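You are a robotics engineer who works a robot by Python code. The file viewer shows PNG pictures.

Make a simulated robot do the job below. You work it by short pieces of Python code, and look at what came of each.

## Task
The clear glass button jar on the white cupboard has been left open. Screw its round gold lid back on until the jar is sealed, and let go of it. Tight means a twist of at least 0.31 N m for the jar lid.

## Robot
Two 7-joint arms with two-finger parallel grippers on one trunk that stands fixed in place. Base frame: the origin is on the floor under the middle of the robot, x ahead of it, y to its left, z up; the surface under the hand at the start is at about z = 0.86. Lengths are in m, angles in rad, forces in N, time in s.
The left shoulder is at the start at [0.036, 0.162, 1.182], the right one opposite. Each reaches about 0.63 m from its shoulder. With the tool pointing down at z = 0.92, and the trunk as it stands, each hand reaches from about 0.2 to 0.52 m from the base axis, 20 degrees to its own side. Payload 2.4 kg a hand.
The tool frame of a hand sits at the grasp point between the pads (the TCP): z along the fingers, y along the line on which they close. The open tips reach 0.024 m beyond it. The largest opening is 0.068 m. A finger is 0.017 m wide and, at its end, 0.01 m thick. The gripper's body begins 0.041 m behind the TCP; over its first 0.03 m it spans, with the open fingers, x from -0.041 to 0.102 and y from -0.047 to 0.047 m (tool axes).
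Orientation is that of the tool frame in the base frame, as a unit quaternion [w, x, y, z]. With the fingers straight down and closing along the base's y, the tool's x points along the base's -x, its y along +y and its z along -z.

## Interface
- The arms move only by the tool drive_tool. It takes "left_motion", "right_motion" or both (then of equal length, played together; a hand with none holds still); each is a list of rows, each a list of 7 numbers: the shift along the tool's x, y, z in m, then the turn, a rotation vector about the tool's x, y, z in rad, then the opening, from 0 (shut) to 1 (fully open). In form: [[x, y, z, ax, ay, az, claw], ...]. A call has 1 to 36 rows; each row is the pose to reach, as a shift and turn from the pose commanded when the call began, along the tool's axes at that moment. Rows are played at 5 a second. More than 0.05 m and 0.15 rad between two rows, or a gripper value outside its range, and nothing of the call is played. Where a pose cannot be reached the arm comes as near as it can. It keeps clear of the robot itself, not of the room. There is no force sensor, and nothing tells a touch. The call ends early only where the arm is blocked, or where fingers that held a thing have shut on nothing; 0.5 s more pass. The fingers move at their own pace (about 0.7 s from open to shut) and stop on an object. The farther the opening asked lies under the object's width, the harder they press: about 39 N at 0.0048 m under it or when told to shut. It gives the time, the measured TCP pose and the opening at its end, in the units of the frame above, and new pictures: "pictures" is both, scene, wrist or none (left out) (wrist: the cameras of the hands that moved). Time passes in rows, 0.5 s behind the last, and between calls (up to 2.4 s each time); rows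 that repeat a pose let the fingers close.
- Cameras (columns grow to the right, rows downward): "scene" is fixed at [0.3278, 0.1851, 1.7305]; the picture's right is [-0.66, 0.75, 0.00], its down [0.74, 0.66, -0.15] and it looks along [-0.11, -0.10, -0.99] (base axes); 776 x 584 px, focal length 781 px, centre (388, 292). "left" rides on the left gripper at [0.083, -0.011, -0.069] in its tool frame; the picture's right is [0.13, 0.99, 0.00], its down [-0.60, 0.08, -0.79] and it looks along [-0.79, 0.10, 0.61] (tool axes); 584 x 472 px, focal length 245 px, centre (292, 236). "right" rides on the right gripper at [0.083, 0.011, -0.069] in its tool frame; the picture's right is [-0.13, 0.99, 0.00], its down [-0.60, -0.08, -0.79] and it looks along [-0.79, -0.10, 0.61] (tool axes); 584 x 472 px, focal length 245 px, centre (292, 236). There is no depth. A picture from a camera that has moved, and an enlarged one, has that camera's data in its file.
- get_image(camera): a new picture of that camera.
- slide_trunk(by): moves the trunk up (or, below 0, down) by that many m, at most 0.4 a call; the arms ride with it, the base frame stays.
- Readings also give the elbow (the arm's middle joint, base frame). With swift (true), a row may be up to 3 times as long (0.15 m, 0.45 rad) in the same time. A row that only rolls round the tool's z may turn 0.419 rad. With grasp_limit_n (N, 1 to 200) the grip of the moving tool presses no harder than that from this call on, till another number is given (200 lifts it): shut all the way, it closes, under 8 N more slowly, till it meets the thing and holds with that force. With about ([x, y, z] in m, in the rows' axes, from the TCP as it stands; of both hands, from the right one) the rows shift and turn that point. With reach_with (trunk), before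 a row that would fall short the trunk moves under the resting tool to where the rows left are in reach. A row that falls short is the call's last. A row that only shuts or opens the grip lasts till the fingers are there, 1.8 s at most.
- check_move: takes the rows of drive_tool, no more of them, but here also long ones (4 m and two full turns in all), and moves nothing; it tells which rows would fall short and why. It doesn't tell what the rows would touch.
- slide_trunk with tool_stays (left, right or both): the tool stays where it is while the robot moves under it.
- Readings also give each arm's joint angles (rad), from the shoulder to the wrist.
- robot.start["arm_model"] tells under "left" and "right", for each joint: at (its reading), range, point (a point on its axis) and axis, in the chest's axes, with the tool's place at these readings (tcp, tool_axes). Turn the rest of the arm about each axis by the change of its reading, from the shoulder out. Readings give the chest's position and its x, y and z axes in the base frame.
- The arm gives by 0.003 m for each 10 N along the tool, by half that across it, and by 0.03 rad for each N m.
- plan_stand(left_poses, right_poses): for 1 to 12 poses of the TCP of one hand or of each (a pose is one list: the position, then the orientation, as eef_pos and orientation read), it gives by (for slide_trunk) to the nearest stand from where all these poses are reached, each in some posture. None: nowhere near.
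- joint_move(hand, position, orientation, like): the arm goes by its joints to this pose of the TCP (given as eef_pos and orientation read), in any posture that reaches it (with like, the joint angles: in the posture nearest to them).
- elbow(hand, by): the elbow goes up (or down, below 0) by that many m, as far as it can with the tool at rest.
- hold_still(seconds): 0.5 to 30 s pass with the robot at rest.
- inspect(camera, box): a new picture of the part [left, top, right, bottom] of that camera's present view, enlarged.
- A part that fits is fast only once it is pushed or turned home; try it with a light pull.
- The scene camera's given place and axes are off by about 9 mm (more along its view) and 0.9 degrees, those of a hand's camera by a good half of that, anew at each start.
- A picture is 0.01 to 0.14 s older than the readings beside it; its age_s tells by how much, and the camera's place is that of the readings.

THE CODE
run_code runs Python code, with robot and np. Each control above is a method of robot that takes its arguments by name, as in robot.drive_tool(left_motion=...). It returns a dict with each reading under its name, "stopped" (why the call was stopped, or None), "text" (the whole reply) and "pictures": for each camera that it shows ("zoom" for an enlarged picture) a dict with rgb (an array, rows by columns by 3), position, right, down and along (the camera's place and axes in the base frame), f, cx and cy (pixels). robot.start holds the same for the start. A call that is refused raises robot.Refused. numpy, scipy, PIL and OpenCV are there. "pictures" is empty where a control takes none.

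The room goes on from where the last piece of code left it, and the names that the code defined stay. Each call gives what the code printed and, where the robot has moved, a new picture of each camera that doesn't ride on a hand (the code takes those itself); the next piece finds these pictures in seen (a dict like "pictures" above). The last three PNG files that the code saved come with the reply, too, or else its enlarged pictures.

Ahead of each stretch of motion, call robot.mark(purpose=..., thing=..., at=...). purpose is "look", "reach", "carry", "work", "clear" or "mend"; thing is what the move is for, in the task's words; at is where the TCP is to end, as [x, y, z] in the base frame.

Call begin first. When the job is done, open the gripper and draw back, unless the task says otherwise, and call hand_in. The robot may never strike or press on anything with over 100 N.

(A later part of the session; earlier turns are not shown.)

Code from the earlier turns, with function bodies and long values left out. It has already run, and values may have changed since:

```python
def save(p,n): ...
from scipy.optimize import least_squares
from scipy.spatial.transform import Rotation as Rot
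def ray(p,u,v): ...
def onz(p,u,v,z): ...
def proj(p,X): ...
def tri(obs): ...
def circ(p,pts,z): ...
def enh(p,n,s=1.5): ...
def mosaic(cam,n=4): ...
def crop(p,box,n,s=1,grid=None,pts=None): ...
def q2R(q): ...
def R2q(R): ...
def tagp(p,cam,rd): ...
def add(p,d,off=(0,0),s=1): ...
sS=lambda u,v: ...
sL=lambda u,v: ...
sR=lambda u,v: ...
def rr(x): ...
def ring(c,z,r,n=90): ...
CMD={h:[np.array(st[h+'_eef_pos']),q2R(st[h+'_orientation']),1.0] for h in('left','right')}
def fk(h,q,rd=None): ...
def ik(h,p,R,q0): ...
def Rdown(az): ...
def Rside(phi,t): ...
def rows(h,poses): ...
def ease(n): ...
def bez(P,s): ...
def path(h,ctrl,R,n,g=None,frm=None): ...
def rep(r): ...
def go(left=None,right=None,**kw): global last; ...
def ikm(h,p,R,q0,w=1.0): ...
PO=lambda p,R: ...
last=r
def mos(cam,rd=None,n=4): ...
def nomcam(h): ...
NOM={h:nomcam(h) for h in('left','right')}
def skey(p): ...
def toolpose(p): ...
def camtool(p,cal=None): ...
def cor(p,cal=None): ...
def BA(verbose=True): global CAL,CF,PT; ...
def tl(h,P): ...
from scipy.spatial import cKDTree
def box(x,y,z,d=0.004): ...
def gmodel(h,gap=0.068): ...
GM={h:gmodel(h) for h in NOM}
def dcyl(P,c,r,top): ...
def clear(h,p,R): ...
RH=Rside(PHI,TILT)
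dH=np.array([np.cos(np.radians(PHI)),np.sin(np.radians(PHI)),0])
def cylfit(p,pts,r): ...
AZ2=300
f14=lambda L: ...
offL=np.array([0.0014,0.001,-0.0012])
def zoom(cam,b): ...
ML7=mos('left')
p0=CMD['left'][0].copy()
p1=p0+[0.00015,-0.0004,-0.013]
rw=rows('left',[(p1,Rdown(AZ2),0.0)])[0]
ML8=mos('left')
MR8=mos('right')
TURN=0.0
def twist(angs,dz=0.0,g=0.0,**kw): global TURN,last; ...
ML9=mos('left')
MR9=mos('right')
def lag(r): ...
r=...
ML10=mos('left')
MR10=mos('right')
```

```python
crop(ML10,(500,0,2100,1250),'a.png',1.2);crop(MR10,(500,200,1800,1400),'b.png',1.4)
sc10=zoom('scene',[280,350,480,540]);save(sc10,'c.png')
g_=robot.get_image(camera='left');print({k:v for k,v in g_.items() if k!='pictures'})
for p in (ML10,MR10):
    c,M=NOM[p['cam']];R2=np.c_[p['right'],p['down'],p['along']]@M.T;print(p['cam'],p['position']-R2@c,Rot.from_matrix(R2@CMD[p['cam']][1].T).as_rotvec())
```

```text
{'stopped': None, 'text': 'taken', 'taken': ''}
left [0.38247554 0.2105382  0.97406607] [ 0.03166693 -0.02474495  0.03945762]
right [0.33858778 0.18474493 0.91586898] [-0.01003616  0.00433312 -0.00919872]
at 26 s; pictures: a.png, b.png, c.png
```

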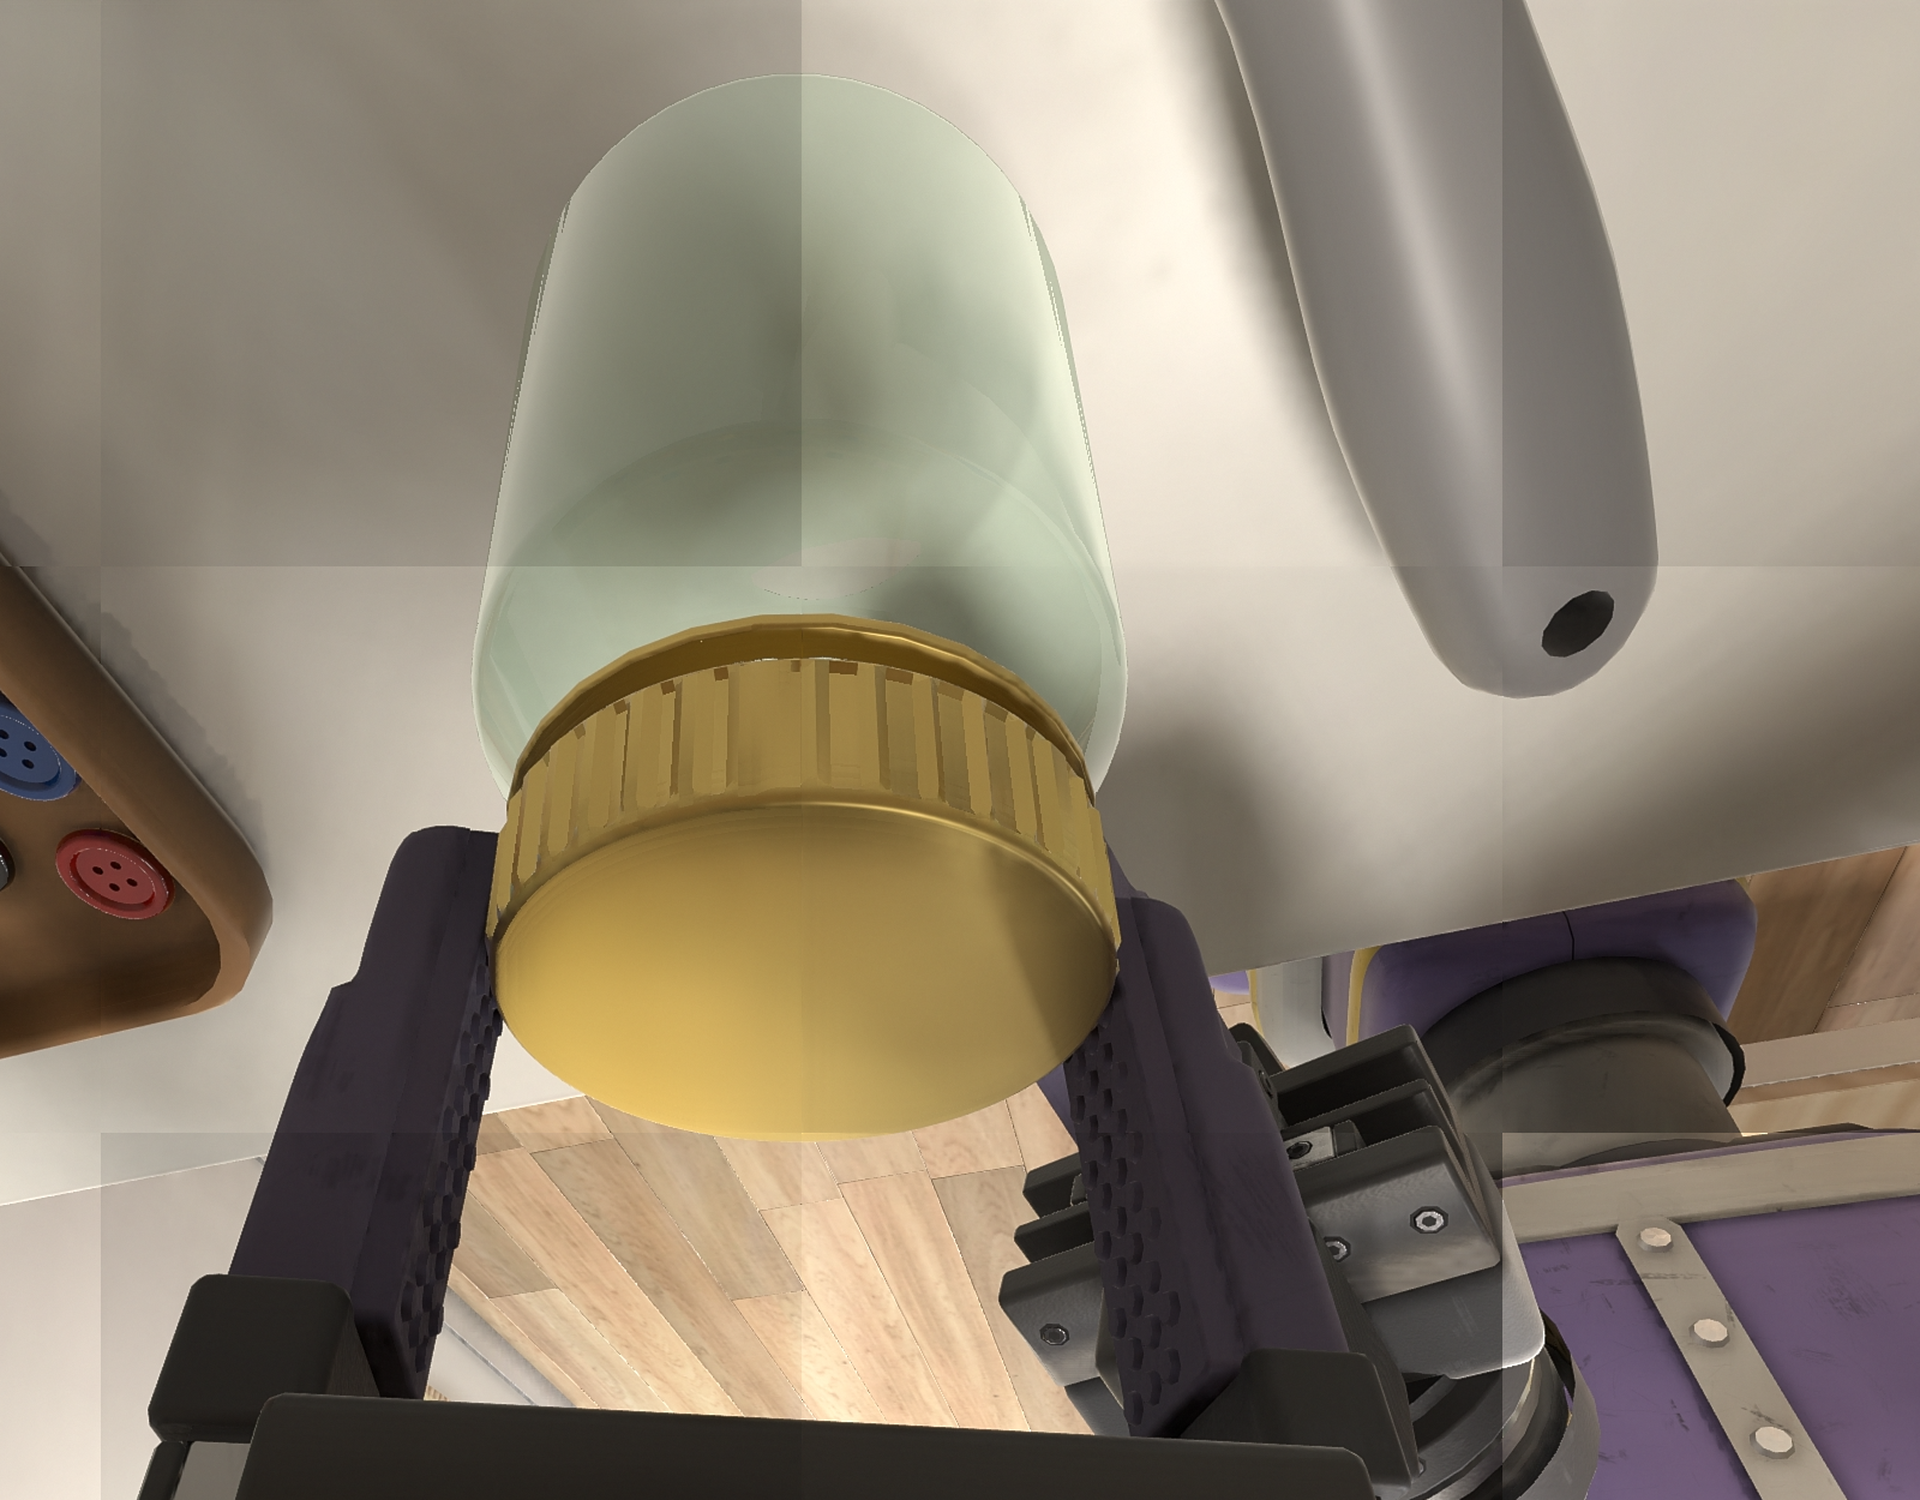

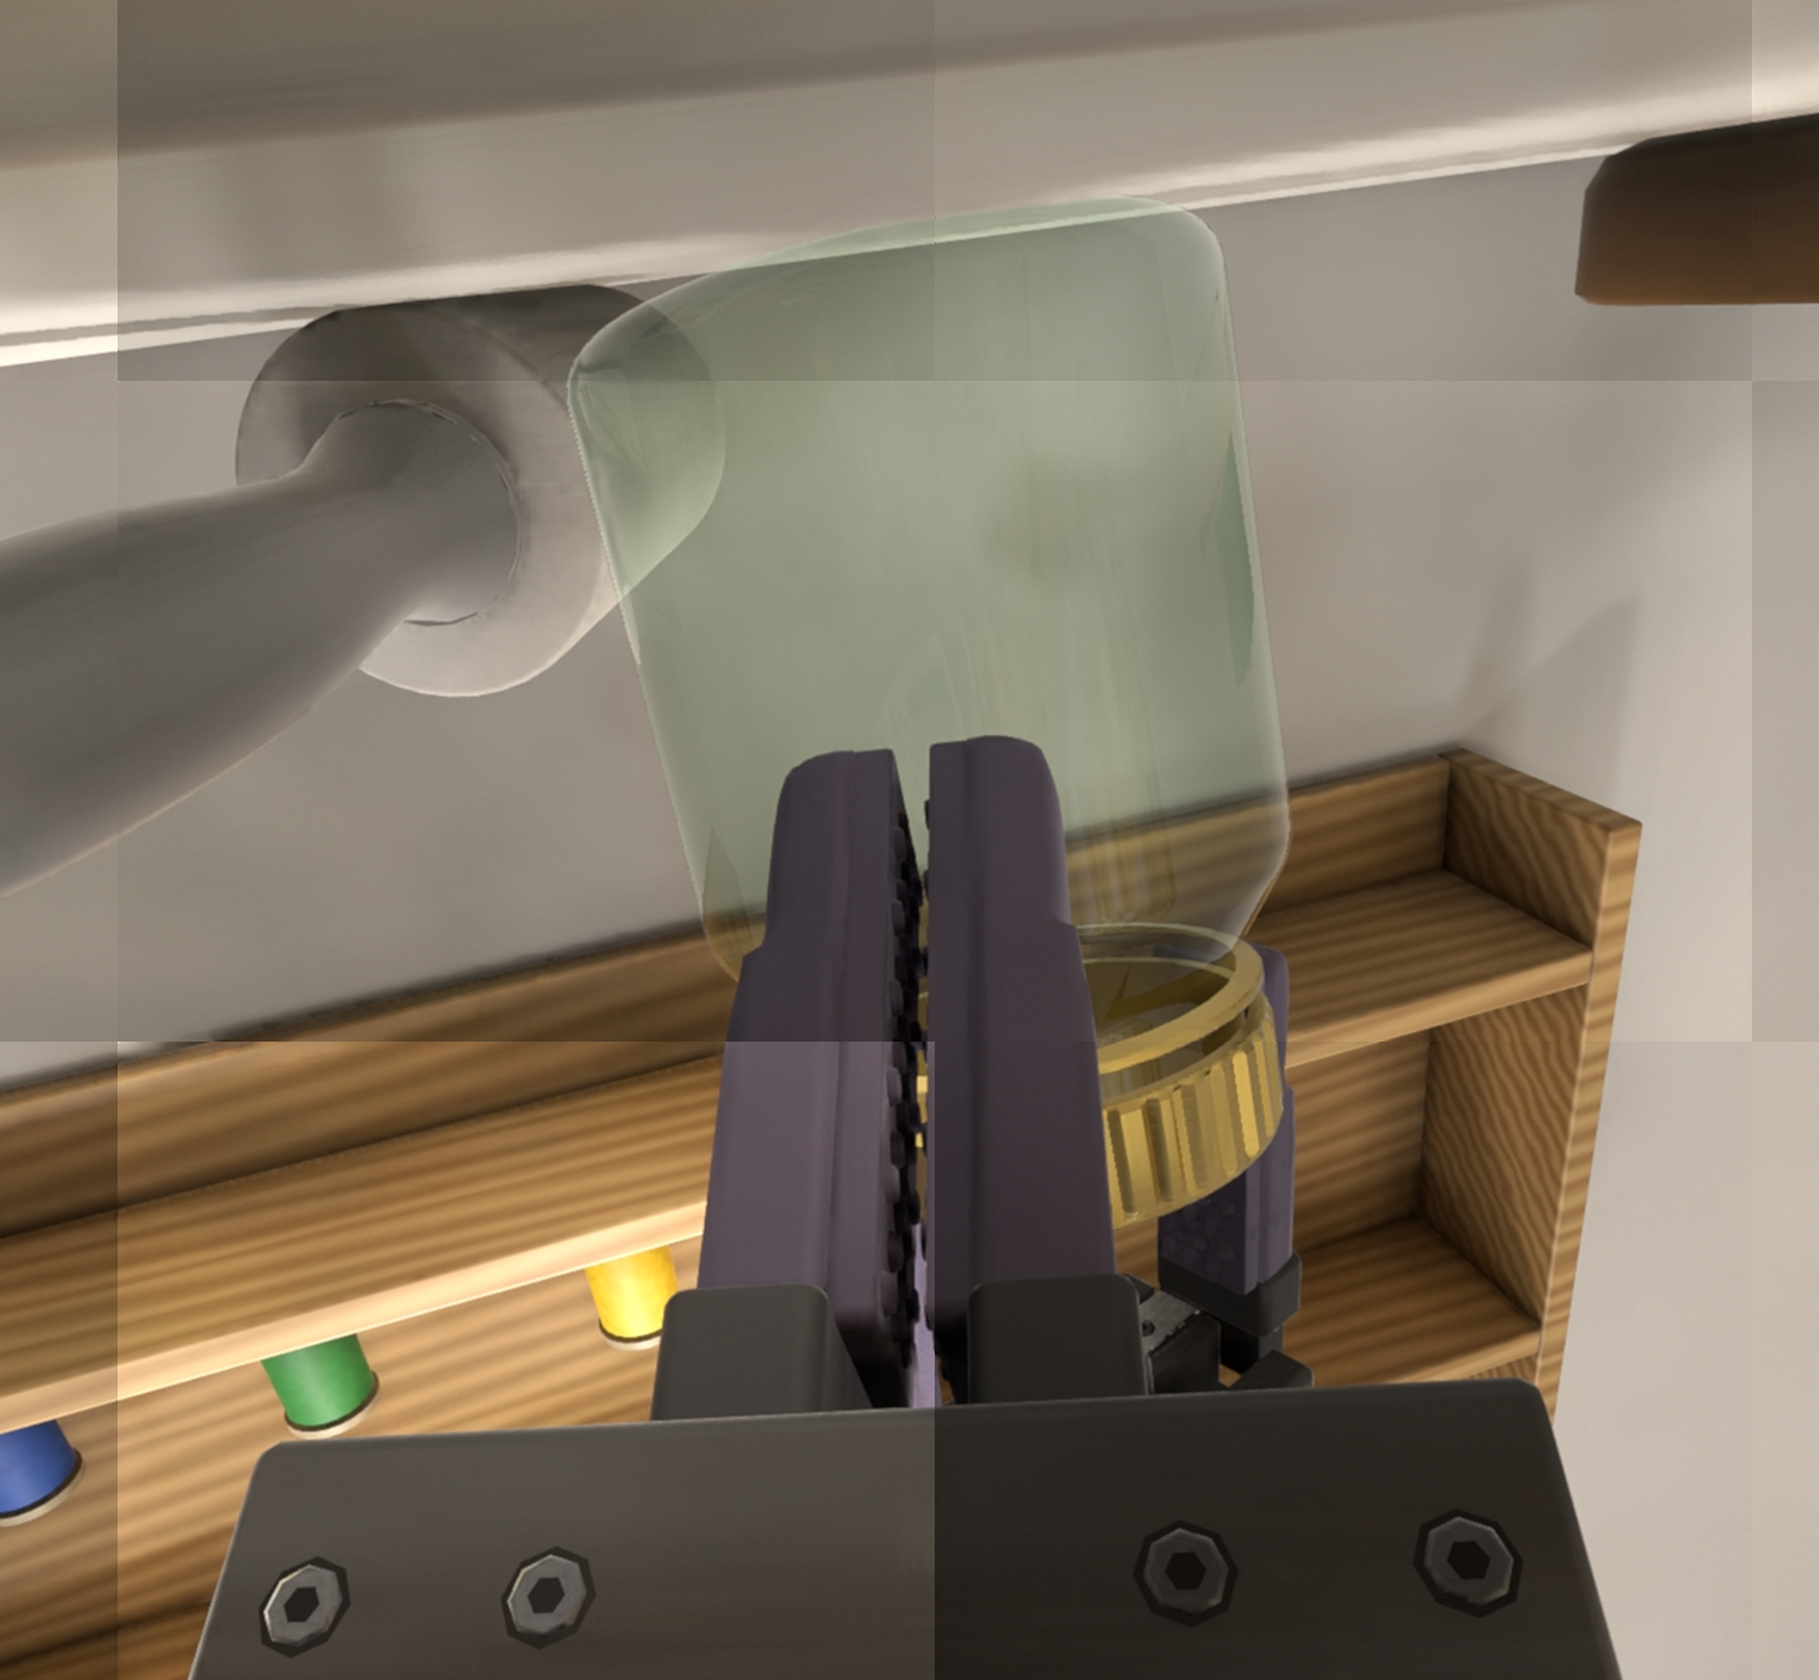

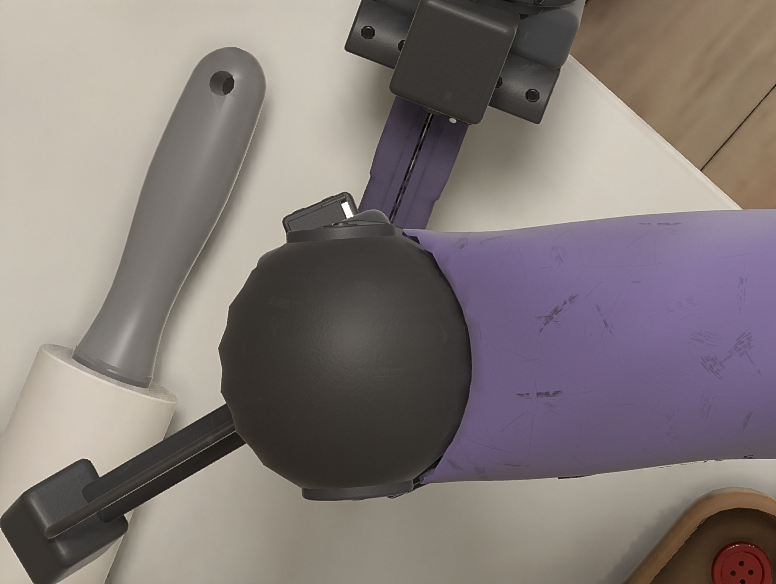

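```python
fL=lambda L:[(u/1.2+500,v/1.2) for u,v in L]
cl,cr=cor(ML10),cor(MR10)
silL=fL([(549,250),(520,380),(497,510),(480,615),(1052,265),(1080,400),(1104,530),(1120,615)])
silR=f14([(572,415),(600,520),(640,670),(700,900),(1225,280),(1245,450),(1265,620),(1288,800)])
lidL=fL([(496,975),(520,900),(620,830),(720,803),(810,795),(920,810),(1030,857),(1100,925),(1114,975),(1080,1045),(1000,1100),(900,1132),(790,1142),(670,1127),(560,1080),(510,1025)])
ringL=fL([(510,800),(535,735),(595,675),(680,635),(765,615),(835,614),(905,626),(1020,688),(1070,738),(1093,785)])
ringR=f14([(1100,926),(1180,926),(1240,942),(1263,975),(1245,1010),(1180,1050),(1105,1072)])
th=np.linspace(0,2*np.pi,4000)
def circ3(c,a,r):
    e1=np.cross(a,[1,0,0]);e1/=np.linalg.norm(e1);e2=np.cross(a,e1);return c+r*(np.outer(np.cos(th),e1)+np.outer(np.sin(th),e2))
def cres(p,pts,c,a,r):
    U=proj(p,circ3(c,a,r));m=U.mean(0);o=[];d=np.linalg.norm(c-p['position'])
    for q in pts:
        q=np.array(q);i=np.linalg.norm(U-q,axis=1).argmin();t=U[(i+5)%len(U)]-U[i-5];n=np.array([t[1],-t[0]])/np.linalg.norm(t);n*=np.sign(n@(U[i]-m));o.append(n@(q-U[i])/p['f']*d)
    return o
def sres(p,pts,c,a,r):
    o=[]
    for u,v in pts:
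        n=np.cross(a,ray(p,u,v));n/=np.linalg.norm(n);o.append(abs(n@(c-p['position']))-r)
    return o
def jf(x,both=True):
    c=x[:3];a=np.array([x[3],x[4],1]);a/=np.linalg.norm(a)
    o=sres(cl,silL,c,a,0.0351)+cres(cl,ringL,c,a,0.0307)+cres(cl,lidL,c+a*x[5],a,0.0299)
    if both: o+=sres(cr,silR,c+x[6:9],a,0.0351)+cres(cr,ringR,c+x[6:9],a,0.0307)
    return np.r_[o,x[6:9]*0.3]*1000
for b in(False,True):
    s=least_squares(jf,[0.39,0.208,0.943,-0.25,0.1,0.02,0,0,0],args=(b,),x_scale=0.001,diff_step=None)
    a=np.array([*s.x[3:5],1]);a/=np.linalg.norm(a);print(s.x.round(4),'tilt',np.degrees(np.arccos(a[2])),np.abs(s.fun).max())
jc=s.x[:3];ja=a;bot=jc-ja*0.0806;print('bottom centre',bot,'lowest',bot[2]-0.032*np.hypot(*ja[:2]))
for n,q,A in [('hover',[-0.745,2.251,1.103,1.745,1.988,-1.595,2.852],0),('h2',[-0.773,2.251,1.086,1.73,1.967,-1.566,2.831],0),('on',[-0.787,2.25,1.073,1.744,1.953,-1.539,2.838],0),('200',[-0.833,2.236,1.126,1.744,1.93,-1.553,-0.644],200.535),('285',[-0.878,2.218,1.183,1.749,1.894,-1.576,-2.115],285.333),('327',[-0.846,2.224,1.154,1.756,1.881,-1.573,-2.82],327.73)]:
    f=fk('left',q);print(n,f[0].round(4),Rot.from_matrix(f[1]@Rdown(300-A).T).as_rotvec().round(4))
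# lid top over ring at earlier stages
for nm,rp,lp in [('on',[(215,650),(230,610),(270,556),(330,502),(410,457),(530,434),(605,437),(680,455),(750,487),(810,535),(855,585),(880,635)],None),('200',[(225,640),(270,575),(335,517),(410,478),(475,459),(550,452),(625,459),(695,480),(760,515),(815,560),(860,610)],None)]:
    P=[(u/1.5+800,v/1.5+200) for u,v in rp];s2=least_squares(lambda x:np.array(cres(camtool(ML8),P,np.array([0.0003,x[1],x[0]]),np.array([0,0,1.]),0.0307))*1000,[0.035,0],x_scale=0.001);print(nm,s2.x-[0.0132,0])
```

```text
[ 0.3876  0.2095  0.9456 -0.2149  0.0298  0.0186  0.      0.      0.    ] tilt 12.238819566321304 0.68227298926096
[ 0.3875  0.2095  0.9456 -0.2107  0.0263  0.0186  0.0009  0.0014 -0.0008] tilt 11.989318104073016 0.8845518264721168
bottom centre [0.40415346 0.20741767 0.86674585] lowest 0.8600985118832003
hover [0.3694 0.1988 0.9981] [ 0.0049 -0.0015 -0.0009]
h2 [0.3752 0.2025 0.9867] [ 0.0048 -0.     -0.0015]
on [0.3758 0.2017 0.978 ] [ 0.0062 -0.0012 -0.002 ]
200 [0.3766 0.2009 0.9751] [-0.0024 -0.0021  0.0075]
285 [0.3773 0.203  0.9732] [ 0.0017 -0.0091  0.0079]
327 [0.3785 0.2061 0.9764] [ 0.0281 -0.0281  0.0406]
on [ 0.02130762 -0.00000332]
200 [ 0.01844705 -0.00000046]
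at 26 s; pictures: none, as the robot has not moved
```

```python
CMD['left']=[toolpose(ML10)[0].copy(),toolpose(ML10)[1].copy(),0.0];CMD['right']=[toolpose(MR10)[0].copy(),toolpose(MR10)[1].copy(),0.0]
p0,R0_,_=CMD['left']
rv=np.cross(ja,[0,0,1]);rv=rv/np.linalg.norm(rv)*np.arccos(ja[2])
tgt=np.array([0.385,0.2075,0.9400]);pl=[tuple(CMD['left'])]
for s_,lift in zip([0.04,0.2,0.45,0.72,0.92,1,1],[0.002,0.004,0.004,0.004,0.003,0.0015,0]):
    D=Rot.from_rotvec([0,0,0.2*s_]).as_matrix()@Rot.from_rotvec(rv*s_).as_matrix()
    pl.append((jc+(tgt-jc)*s_+[0,0,lift]+D@(p0-jc),D@R0_,0.0))
pr=[(CMD['right'][0],CMD['right'][1],1.0)]
pr+=path('right',[np.r_[tgt[:2],0.917]-0.048*dH],RH,7,frm=pr[0])
for a,b in zip(pl,pr):
    A=a[0]+GM['left']@a[1].T;B,cb=clear('right',*b[:2]);print(a[0].round(4),b[0].round(4),cb[0],cKDTree(A).query(B)[0].min().round(3))
c=robot.check_move(left_motion=rows('left',pl),right_motion=rows('right',pr))['text'];print(c);assert c.startswith('every row')
robot.mark(purpose='mend',thing='button jar',at=[*map(float,pl[-1][0])])
r=go(left=pl,right=pr)
ML11=mos('left');MR11=mos('right')
crop(ML11,(500,0,2100,1250),'a.png',1.2);crop(MR11,(500,200,1800,1400),'b.png',1.4)
```

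```text
[0.3824 0.2102 0.974 ] [0.3385 0.1855 0.9155] 0.013 0.032
[0.3825 0.2101 0.9758] [0.3386 0.1858 0.9156] 0.013 0.033
[0.383  0.2095 0.977 ] [0.3389 0.1863 0.9158] 0.013 0.034
[0.3839 0.2088 0.9758] [0.3393 0.1871 0.9161] 0.012 0.032
[0.3848 0.2082 0.9744] [0.3397 0.188  0.9164] 0.012 0.031
[0.3855 0.2078 0.9723] [0.3401 0.1887 0.9167] 0.011 0.029
[0.3858 0.2077 0.9704] [0.3404 0.1893 0.9169] 0.011 0.027
[0.3858 0.2077 0.9689] [0.3405 0.1895 0.917 ] 0.011 0.026
every row is in reach
t 28.3 stopped None chest [0.0385, 0.0025, 1.053]
left [0.3853 0.206  0.9719] err mm [-0.5 -1.7  3. ] rot err(base) [-0.0009  0.0041  0.0027] gap 0.0593 q [-0.904, 2.361, 1.119, 1.511, 2.042, -1.698, -2.74]
right [0.3407 0.1902 0.9185] err mm [0.2 0.7 1.5] rot err(base) [-0.0025  0.0024 -0.0067] gap 0.0674 q [1.927, -0.379, -1.976, 1.768, -2.625, 1.489, -1.052]
at 28 s; pictures: scene, a.png, b.png
```

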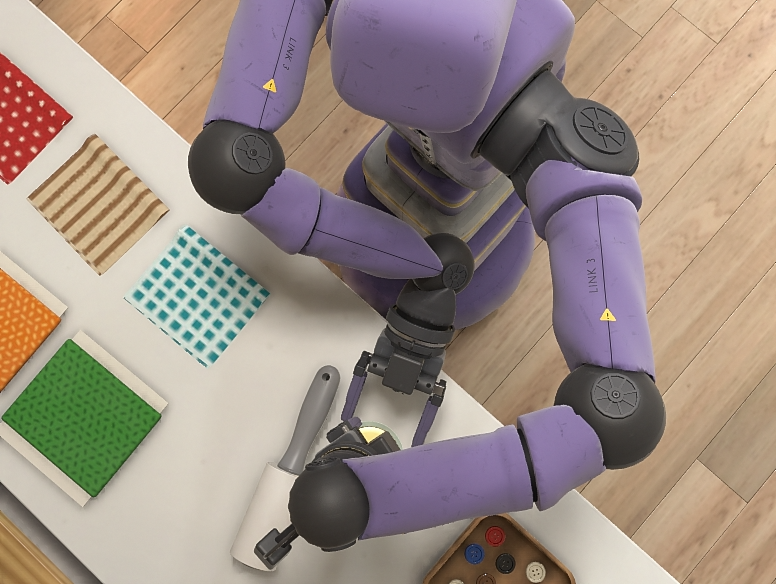

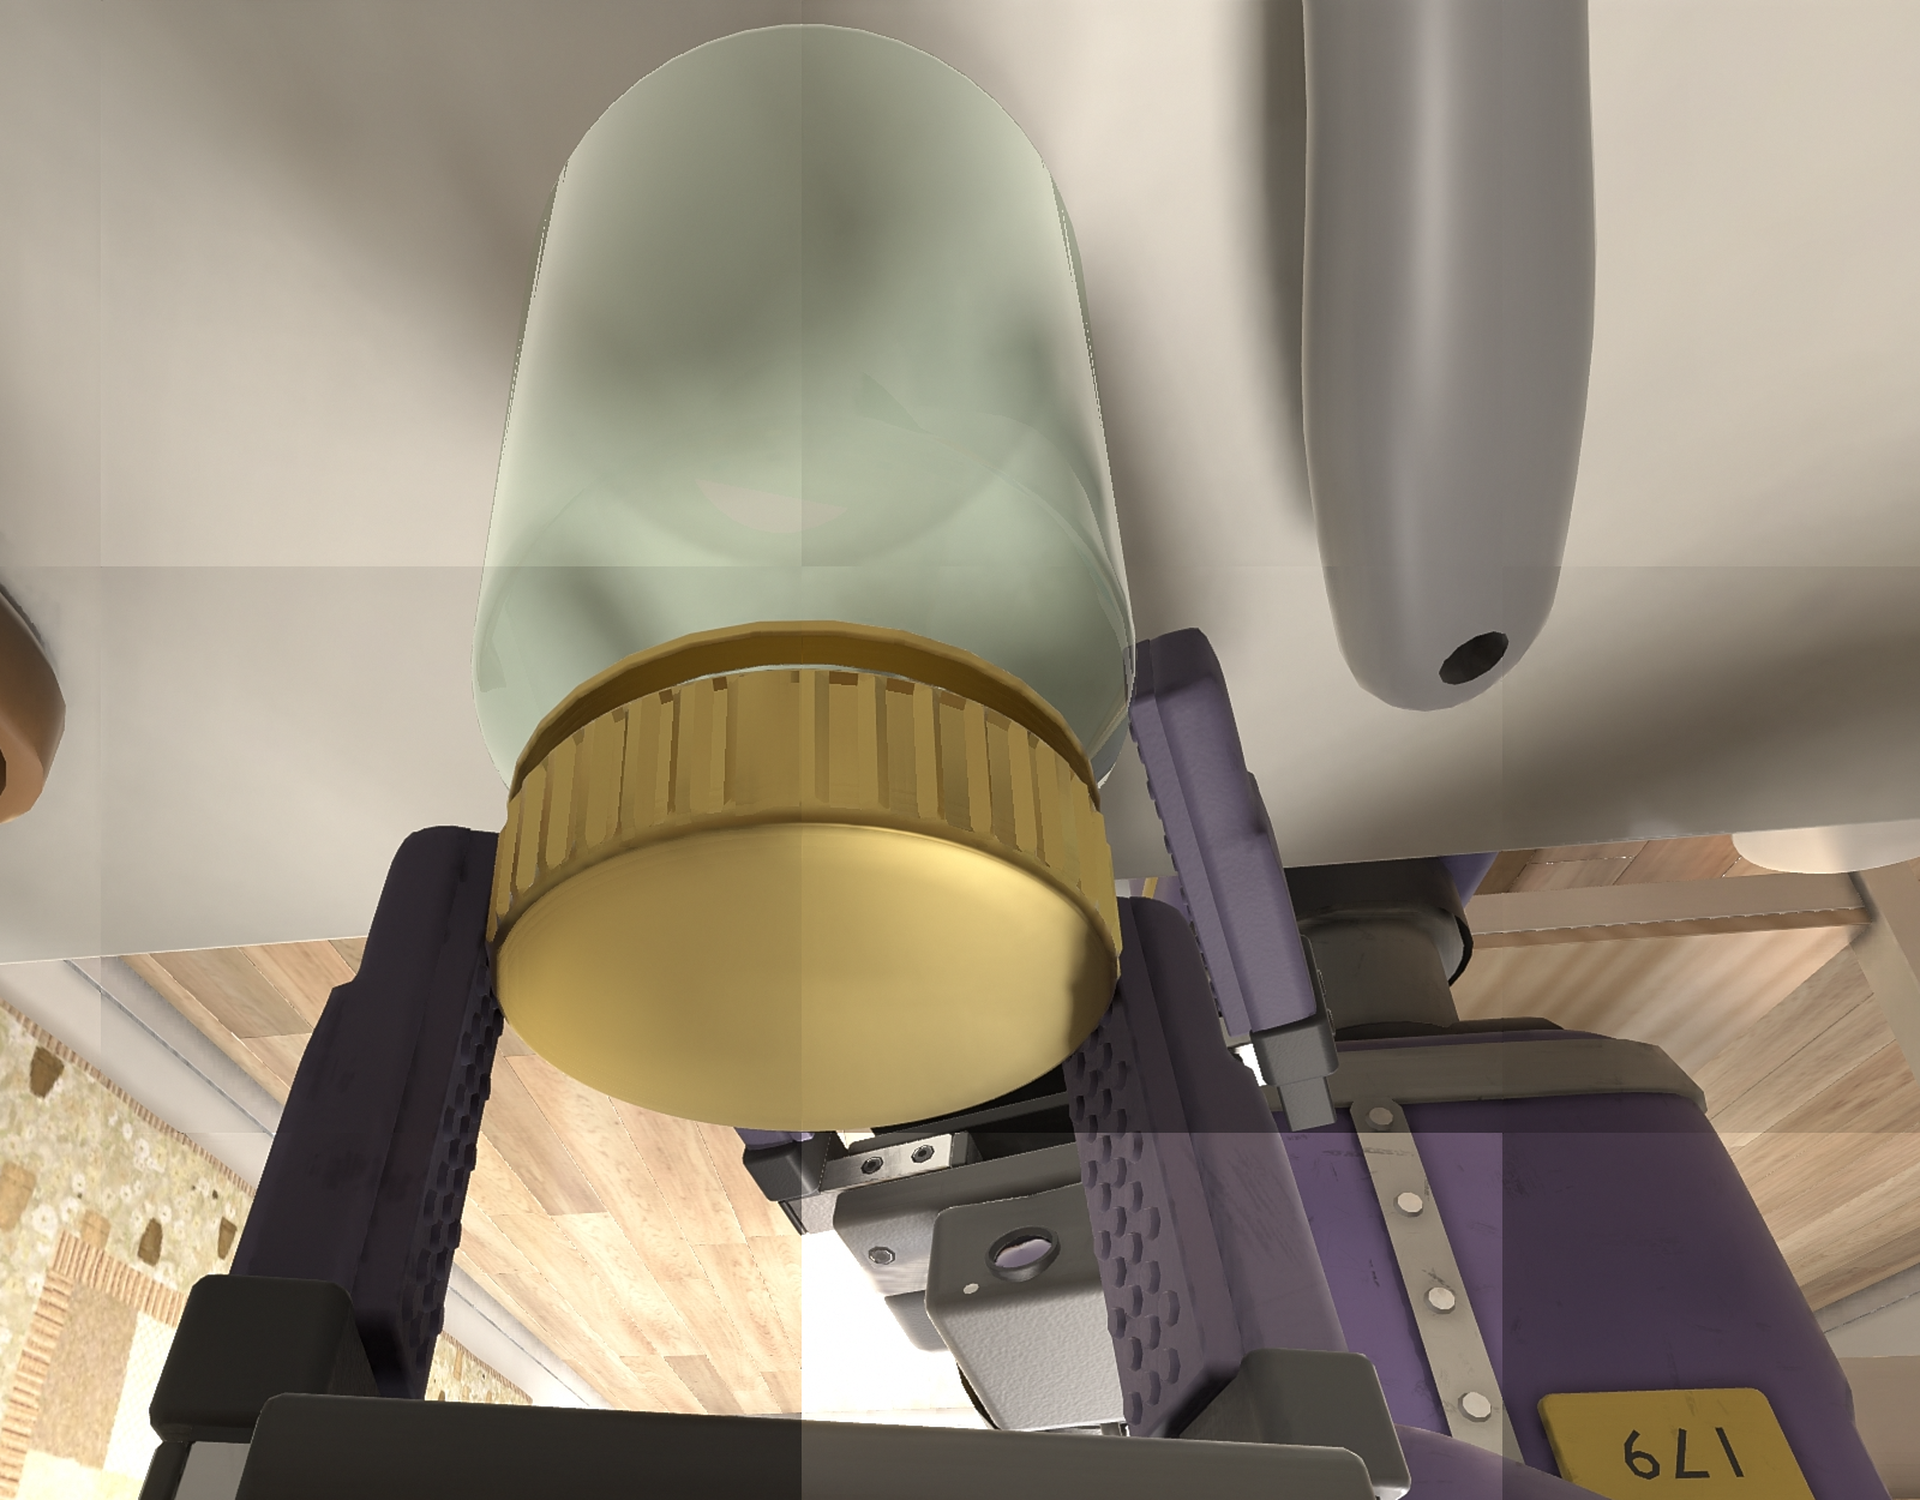

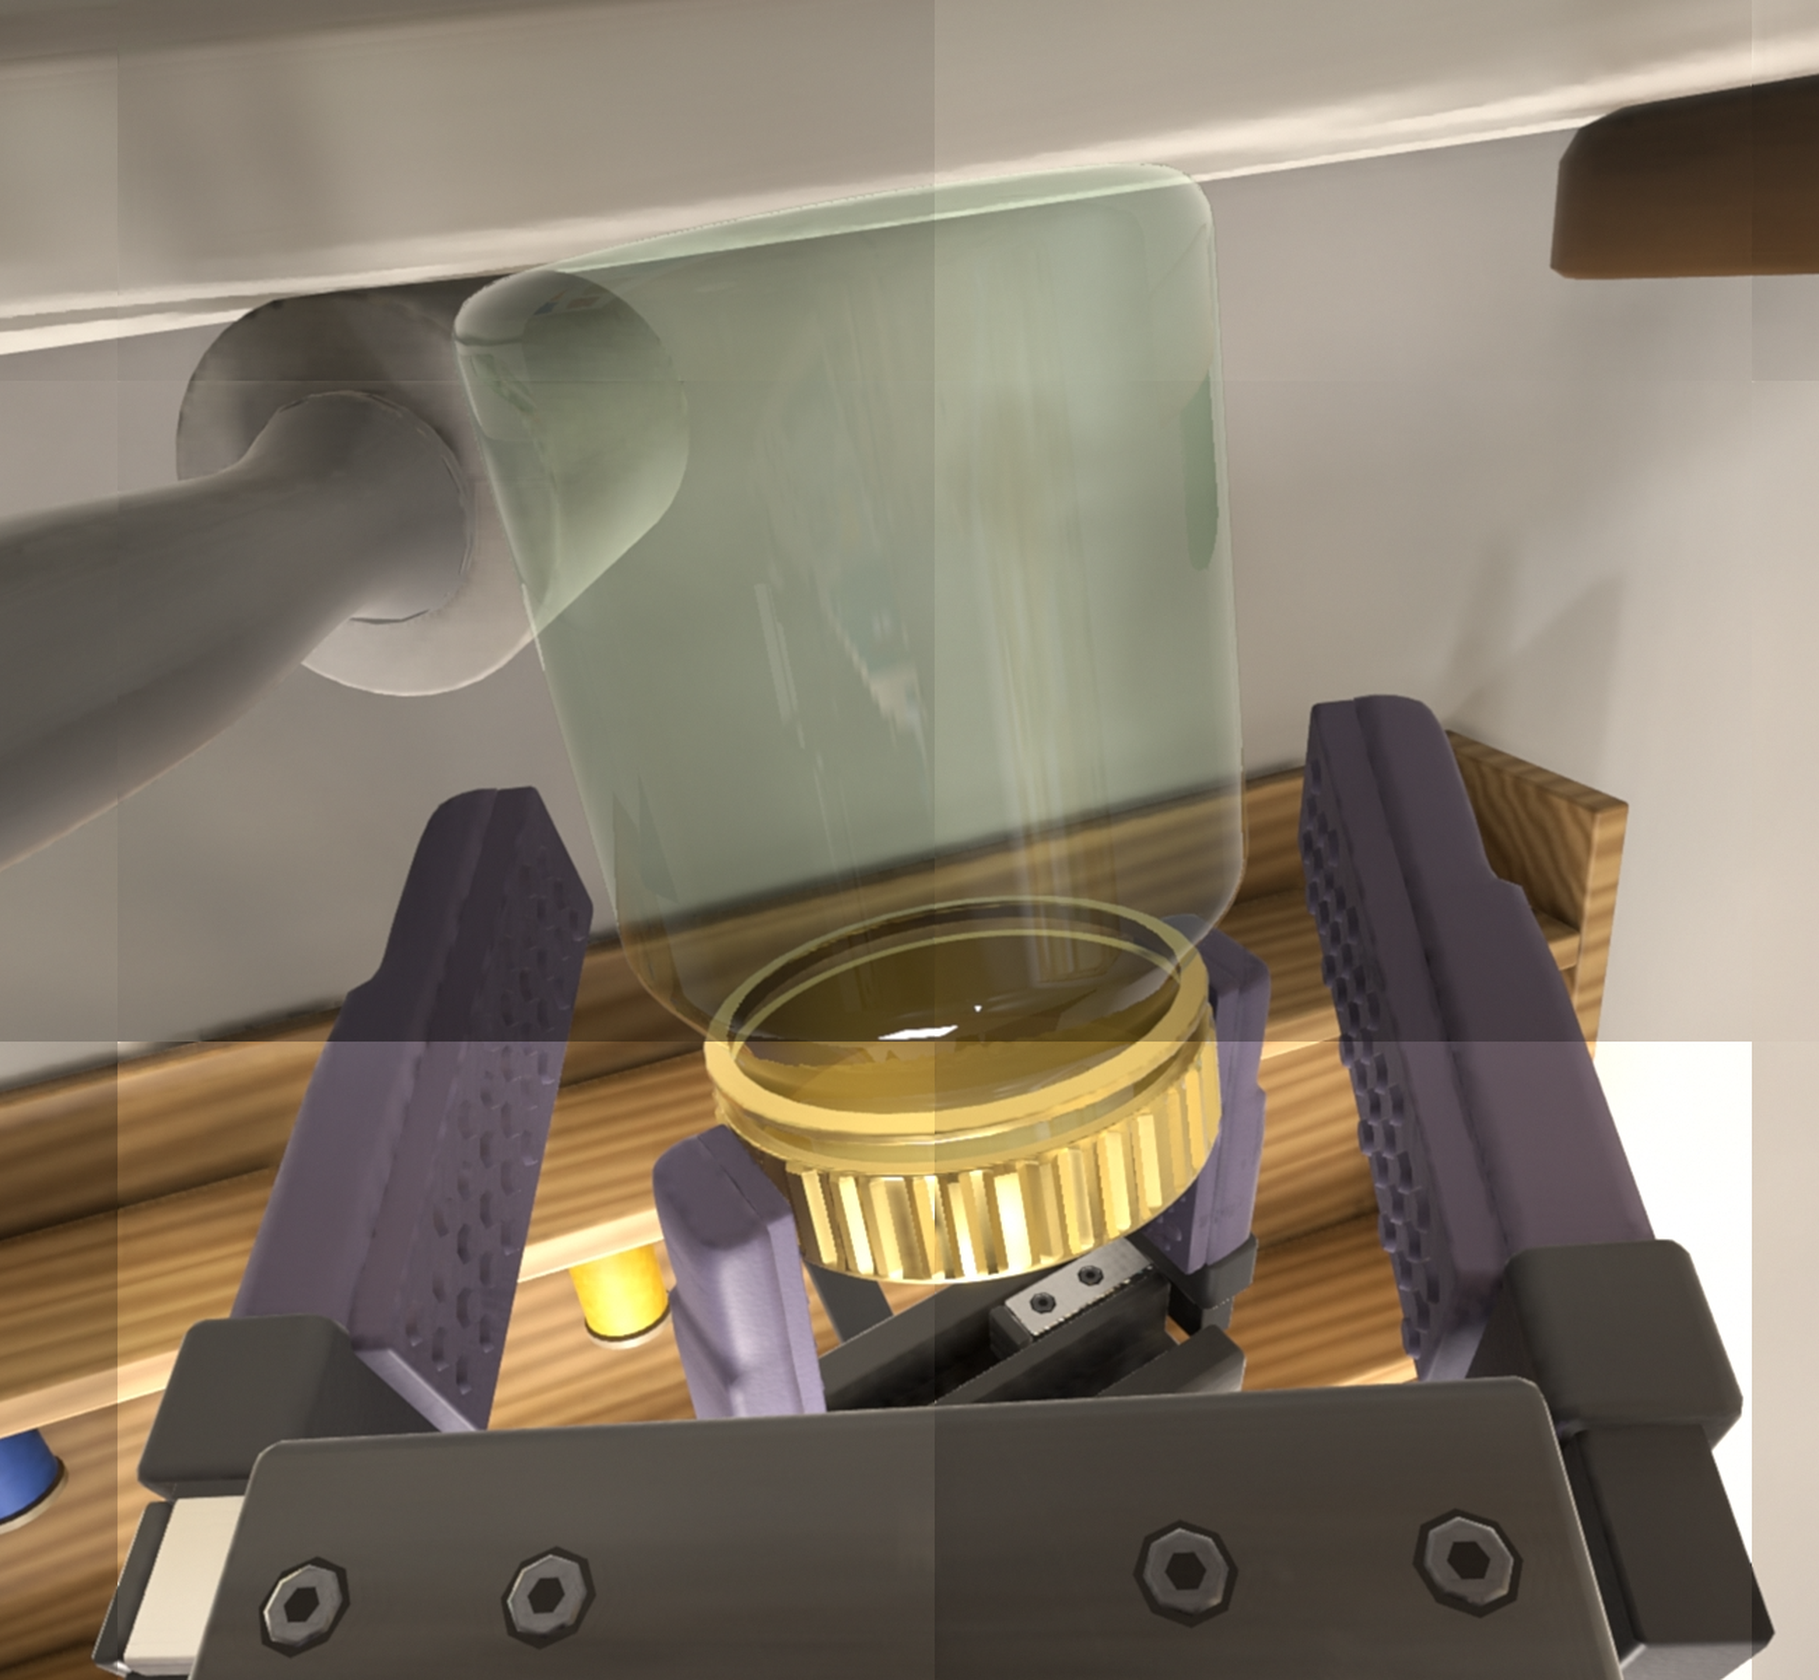

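```python
cl,cr=cor(ML11),cor(MR11)
silL=fL([(541,225),(518,350),(495,495),(477,620),(1076,240),(1095,380),(1115,510),(1132,620)])
silR=f14([(456,345),(490,470),(540,660),(612,905),(1213,240),(1225,440),(1237,640),(1246,820)])
lidL=fL([(498,975),(525,905),(620,846),(720,822),(810,816),(920,830),(1030,872),(1100,930),(1115,980),(1080,1045),(1000,1093),(900,1122),(790,1131),(670,1117),(560,1073),(512,1022)])
ringL=fL([(511,795),(537,728),(605,672),(690,636),(775,621),(845,621),(915,633),(1025,689),(1075,738),(1099,790)])
ringR=f14([(704,1055),(745,980),(850,921),(1010,895),(1130,911),(1195,955),(1209,990),(1170,1062),(1060,1122),(910,1141),(800,1128),(730,1097)])
s=least_squares(jf,[0.385,0.207,0.942,-0.05,0.0,0.019,0,0,0],x_scale=0.001)
a=np.array([*s.x[3:5],1]);a/=np.linalg.norm(a);print(s.x.round(4),'tilt',np.degrees(np.arccos(a[2])),np.abs(s.fun).max())
jc=s.x[:3];ja=a;bot=jc-ja*0.0806;print('bottom centre',bot,'lowest',bot[2]-0.032*np.hypot(*ja[:2]))
print(toolpose(ML11),CMD['left'],toolpose(MR11)[0])
```

```text
[ 0.3852  0.205   0.943  -0.0504  0.0156  0.0188  0.0011  0.0008 -0.0004] tilt 3.021260109550874 1.0888031498672217
bottom centre [0.38921802 0.20377263 0.86253567] lowest 0.8608490590329869
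(array([0.38510769, 0.20561358, 0.97179666]), array([[ 0.95165726, -0.23839543, -0.19369069],
       [-0.24003269, -0.97064384,  0.01532445],
       [-0.19165796,  0.03190847, -0.98094295]])) [array([0.38578801, 0.20767236, 0.96885   ]), array([[ 0.95165463, -0.24097316, -0.19048726],
       [-0.24219629, -0.97007495,  0.01719172],
       [-0.18892967,  0.02977473, -0.98153912]]), 0.0] [0.34083813 0.19047256 0.91805531]
at 28 s; pictures: none, as the robot has not moved
```

```python
p0,R0_,_=CMD['left'];sh=np.array([0.0042,-0.002,0.0002])
robot.mark(purpose='mend',thing='button jar',at=[0.389,0.204,0.970])
r=go(left=[(p0+0.5*sh,R0_,0.0),(p0+sh,R0_,0.0),(p0+sh,R0_,1.0)])
ML12=mos('left');MR12=mos('right')
J3=np.array([0.3895,0.204])
M=np.vstack([ring(J3,0.9406,0.0307),ring(J3,0.9594,0.0299),ring(J3,0.866,0.0351)])
crop(ML12,(800,0,1600,1000),'a.png',1.5,pts=proj(cor(ML12),M));crop(MR12,(750,250,1550,1200),'b.png',1.5,pts=proj(cor(MR12),M))
print(toolpose(ML12)[0])
```

```text
t 29.2 stopped None chest [0.0387, 0.0033, 1.0521]
left [0.3885 0.2054 0.9693] err mm [-1.5 -0.3  0.2] rot err(base) [-0.0093  0.0011  0.0035] gap 0.0677 q [-0.915, 2.368, 1.121, 1.497, 2.042, -1.686, -2.747]
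right [0.3406 0.1905 0.9186] err mm [0.1 1.  1.6] rot err(base) [-0.0009  0.0027 -0.0056] gap 0.0674 q [1.929, -0.379, -1.974, 1.772, -2.623, 1.491, -1.052]
[0.38803793 0.20475569 0.96909035]
at 29 s; pictures: scene, a.png, b.png
```

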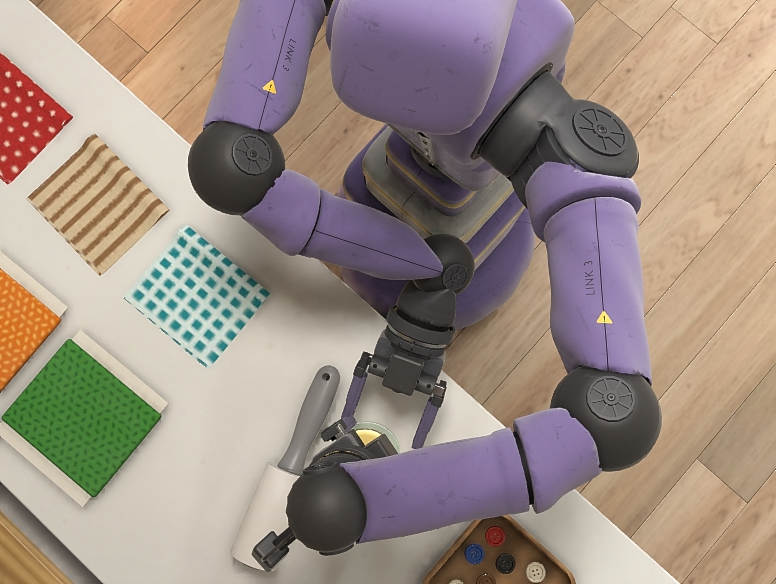

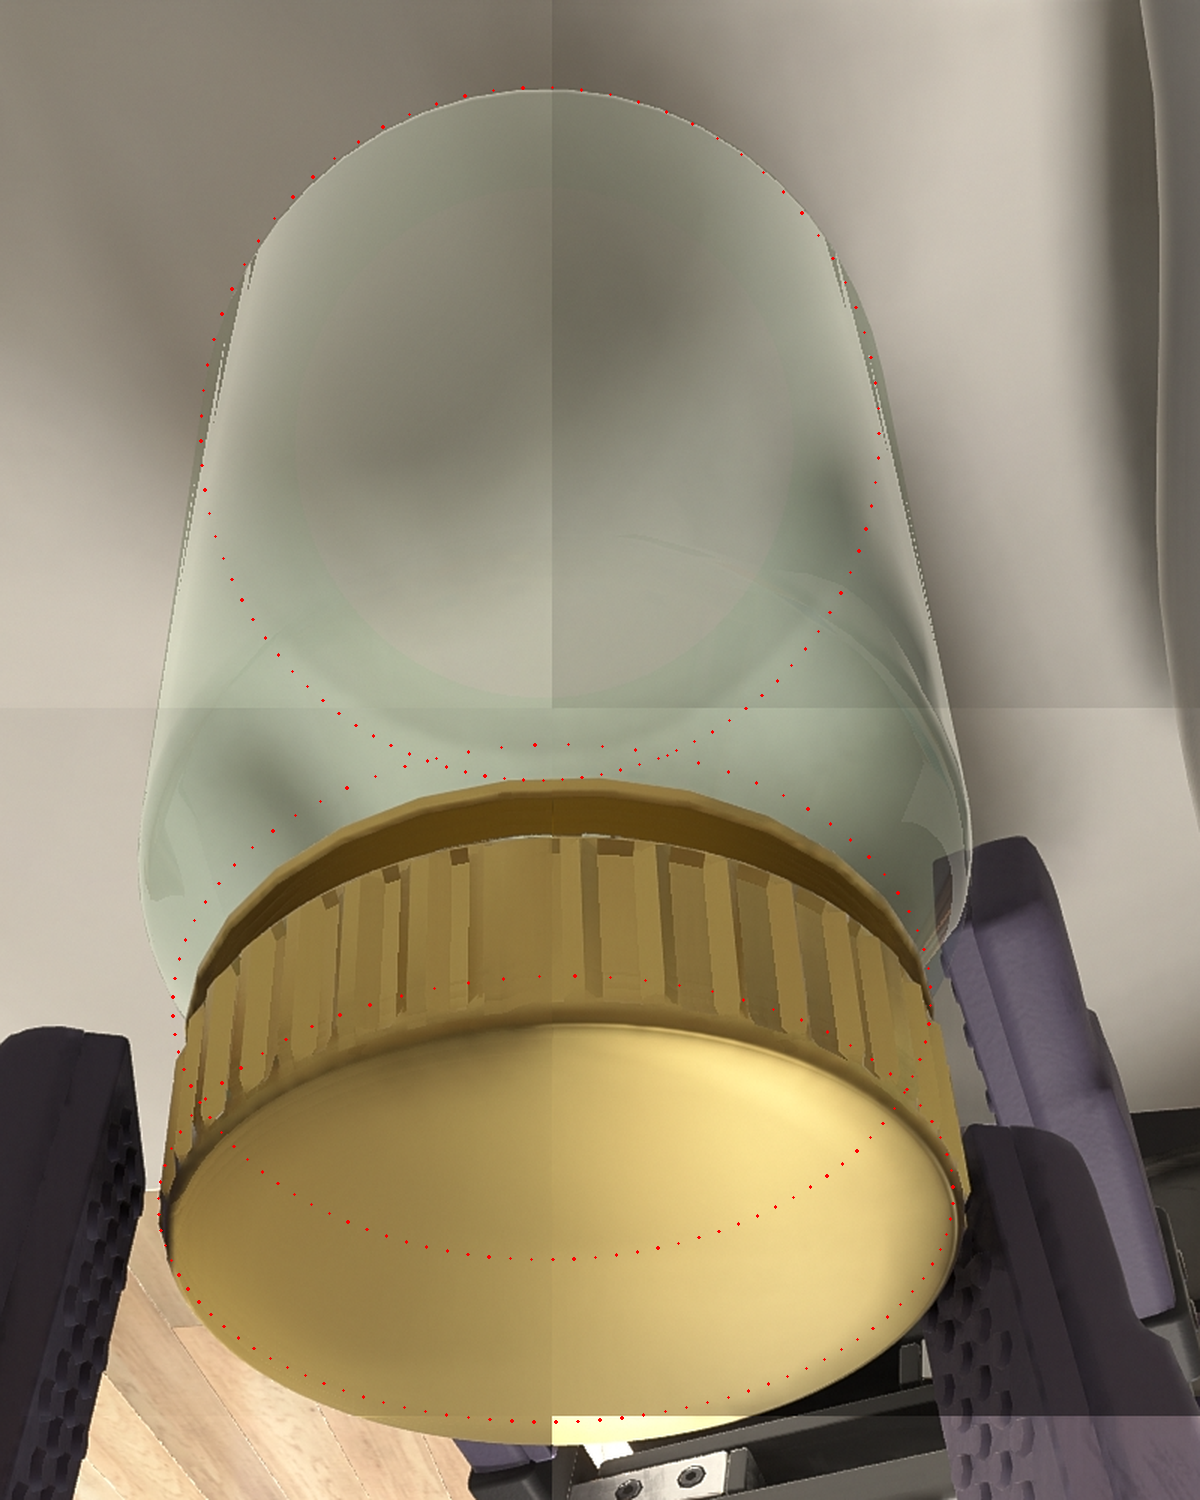

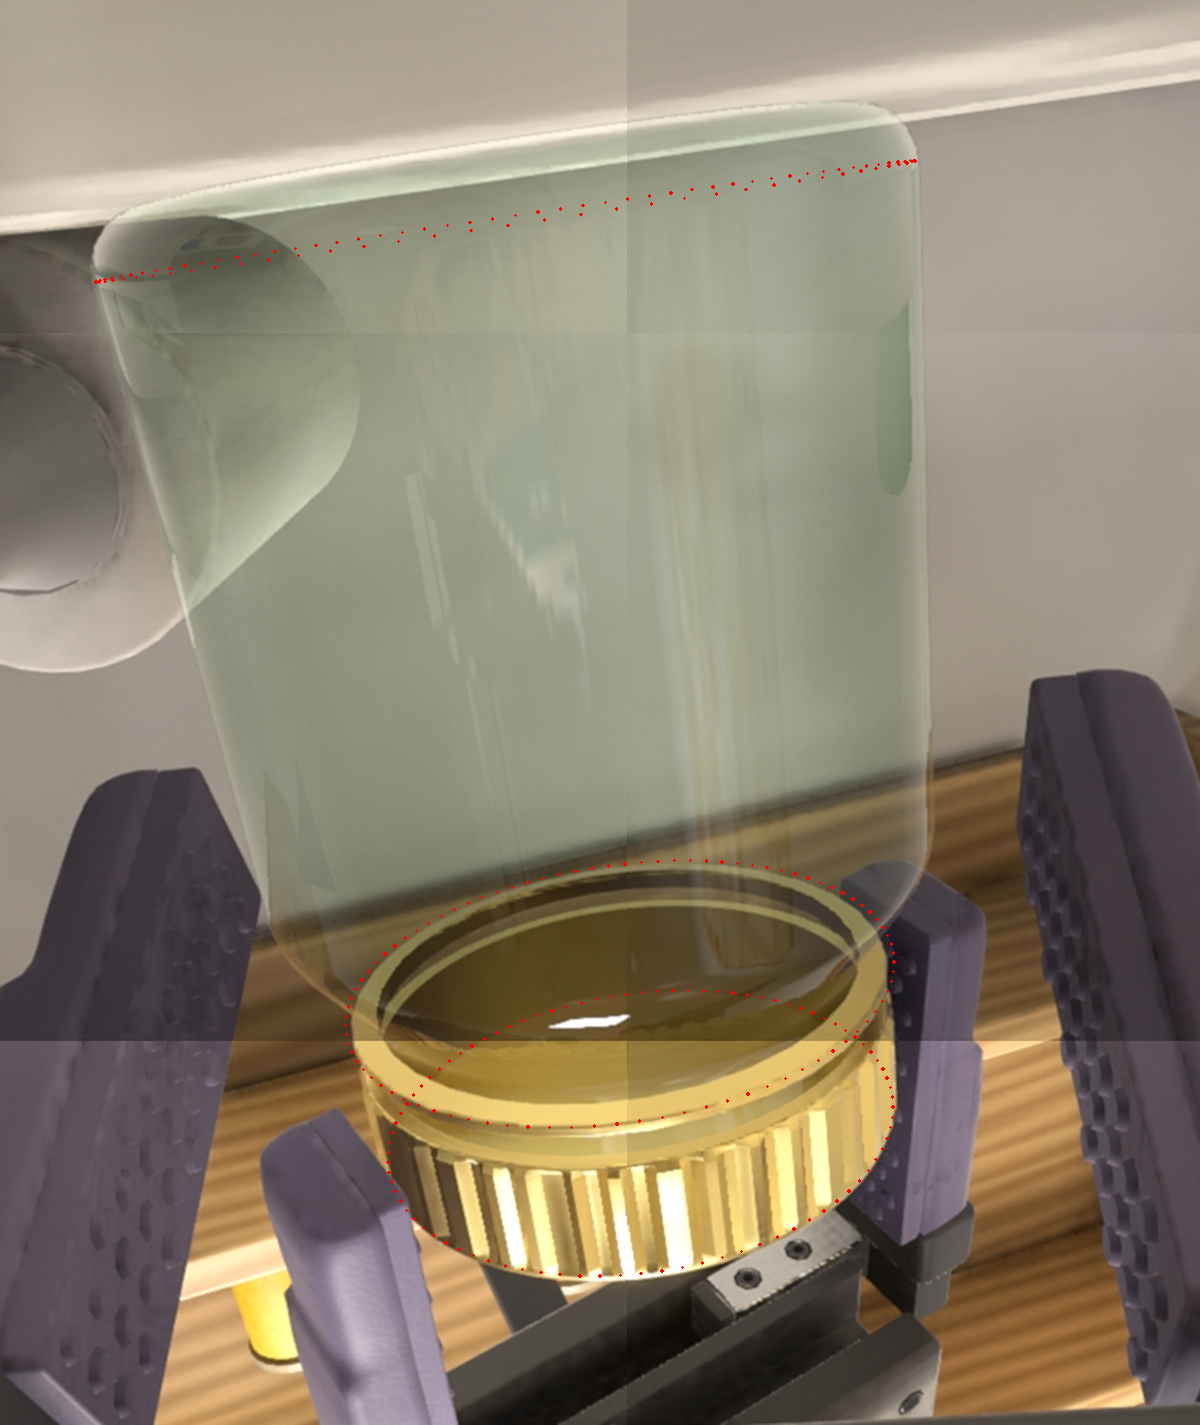

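```python
f15=lambda L,o=(800,0):[(u/1.5+o[0],v/1.5+o[1]) for u,v in L]
cl=cor(ML12)
silL=f15([(214,370),(190,520),(165,670),(144,810),(885,370),(910,510),(937,650),(963,780)])
ringL=f15([(188,1022),(197,975),(226,917),(328,830),(410,798),(505,780),(600,778),(697,791),(785,822),(857,865),(908,925),(930,995)])
lidL=f15([(165,1240),(205,1150),(320,1068),(450,1025),(570,1014),(700,1026),(840,1080),(930,1160),(958,1225),(925,1310),(830,1385),(700,1430),(550,1445),(400,1428),(260,1370),(190,1305)])
up=np.array([0,0,1.])
s=least_squares(lambda x:1000*np.array(sres(cl,silL,x[:3],up,0.0351)+cres(cl,ringL,x[:3],up,0.0307)+cres(cl,lidL,x[:3]+up*x[3],up,0.0299)),[0.389,0.204,0.941,0.019],x_scale=0.001);print(s.x.round(4),np.abs(s.fun).max())
f=fk('left',last['left_joint angles']);print('fk',f[0]+[0.0028,0.0035,-0.0022],Rot.from_matrix(f[1]@CMD['left'][1].T).as_rotvec(),Rot.from_matrix(toolpose(ML12)[1]@CMD['left'][1].T).as_rotvec(),CMD['left'][0])
print(cylfit(cor(MR12),f15([(97,290),(255,860),(918,180),(930,700)],(750,250)),0.0351),toolpose(MR12)[0],CMD['right'][0])
```

```text
[0.3885 0.2035 0.9424 0.0192] 0.9346955539049204
fk [0.38729183 0.20681261 0.96830795] [-0.00879342 -0.00489992  0.00472065] [-0.00972201  0.00188519  0.00344168] [0.38998801 0.20567236 0.96905   ]
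(array([0.3892, 0.204 ]), array([ 0., -0.,  0., -0.])) [0.34072809 0.19075187 0.91815911] [0.34049517 0.18951888 0.917     ]
at 29 s; pictures: none, as the robot has not moved
```

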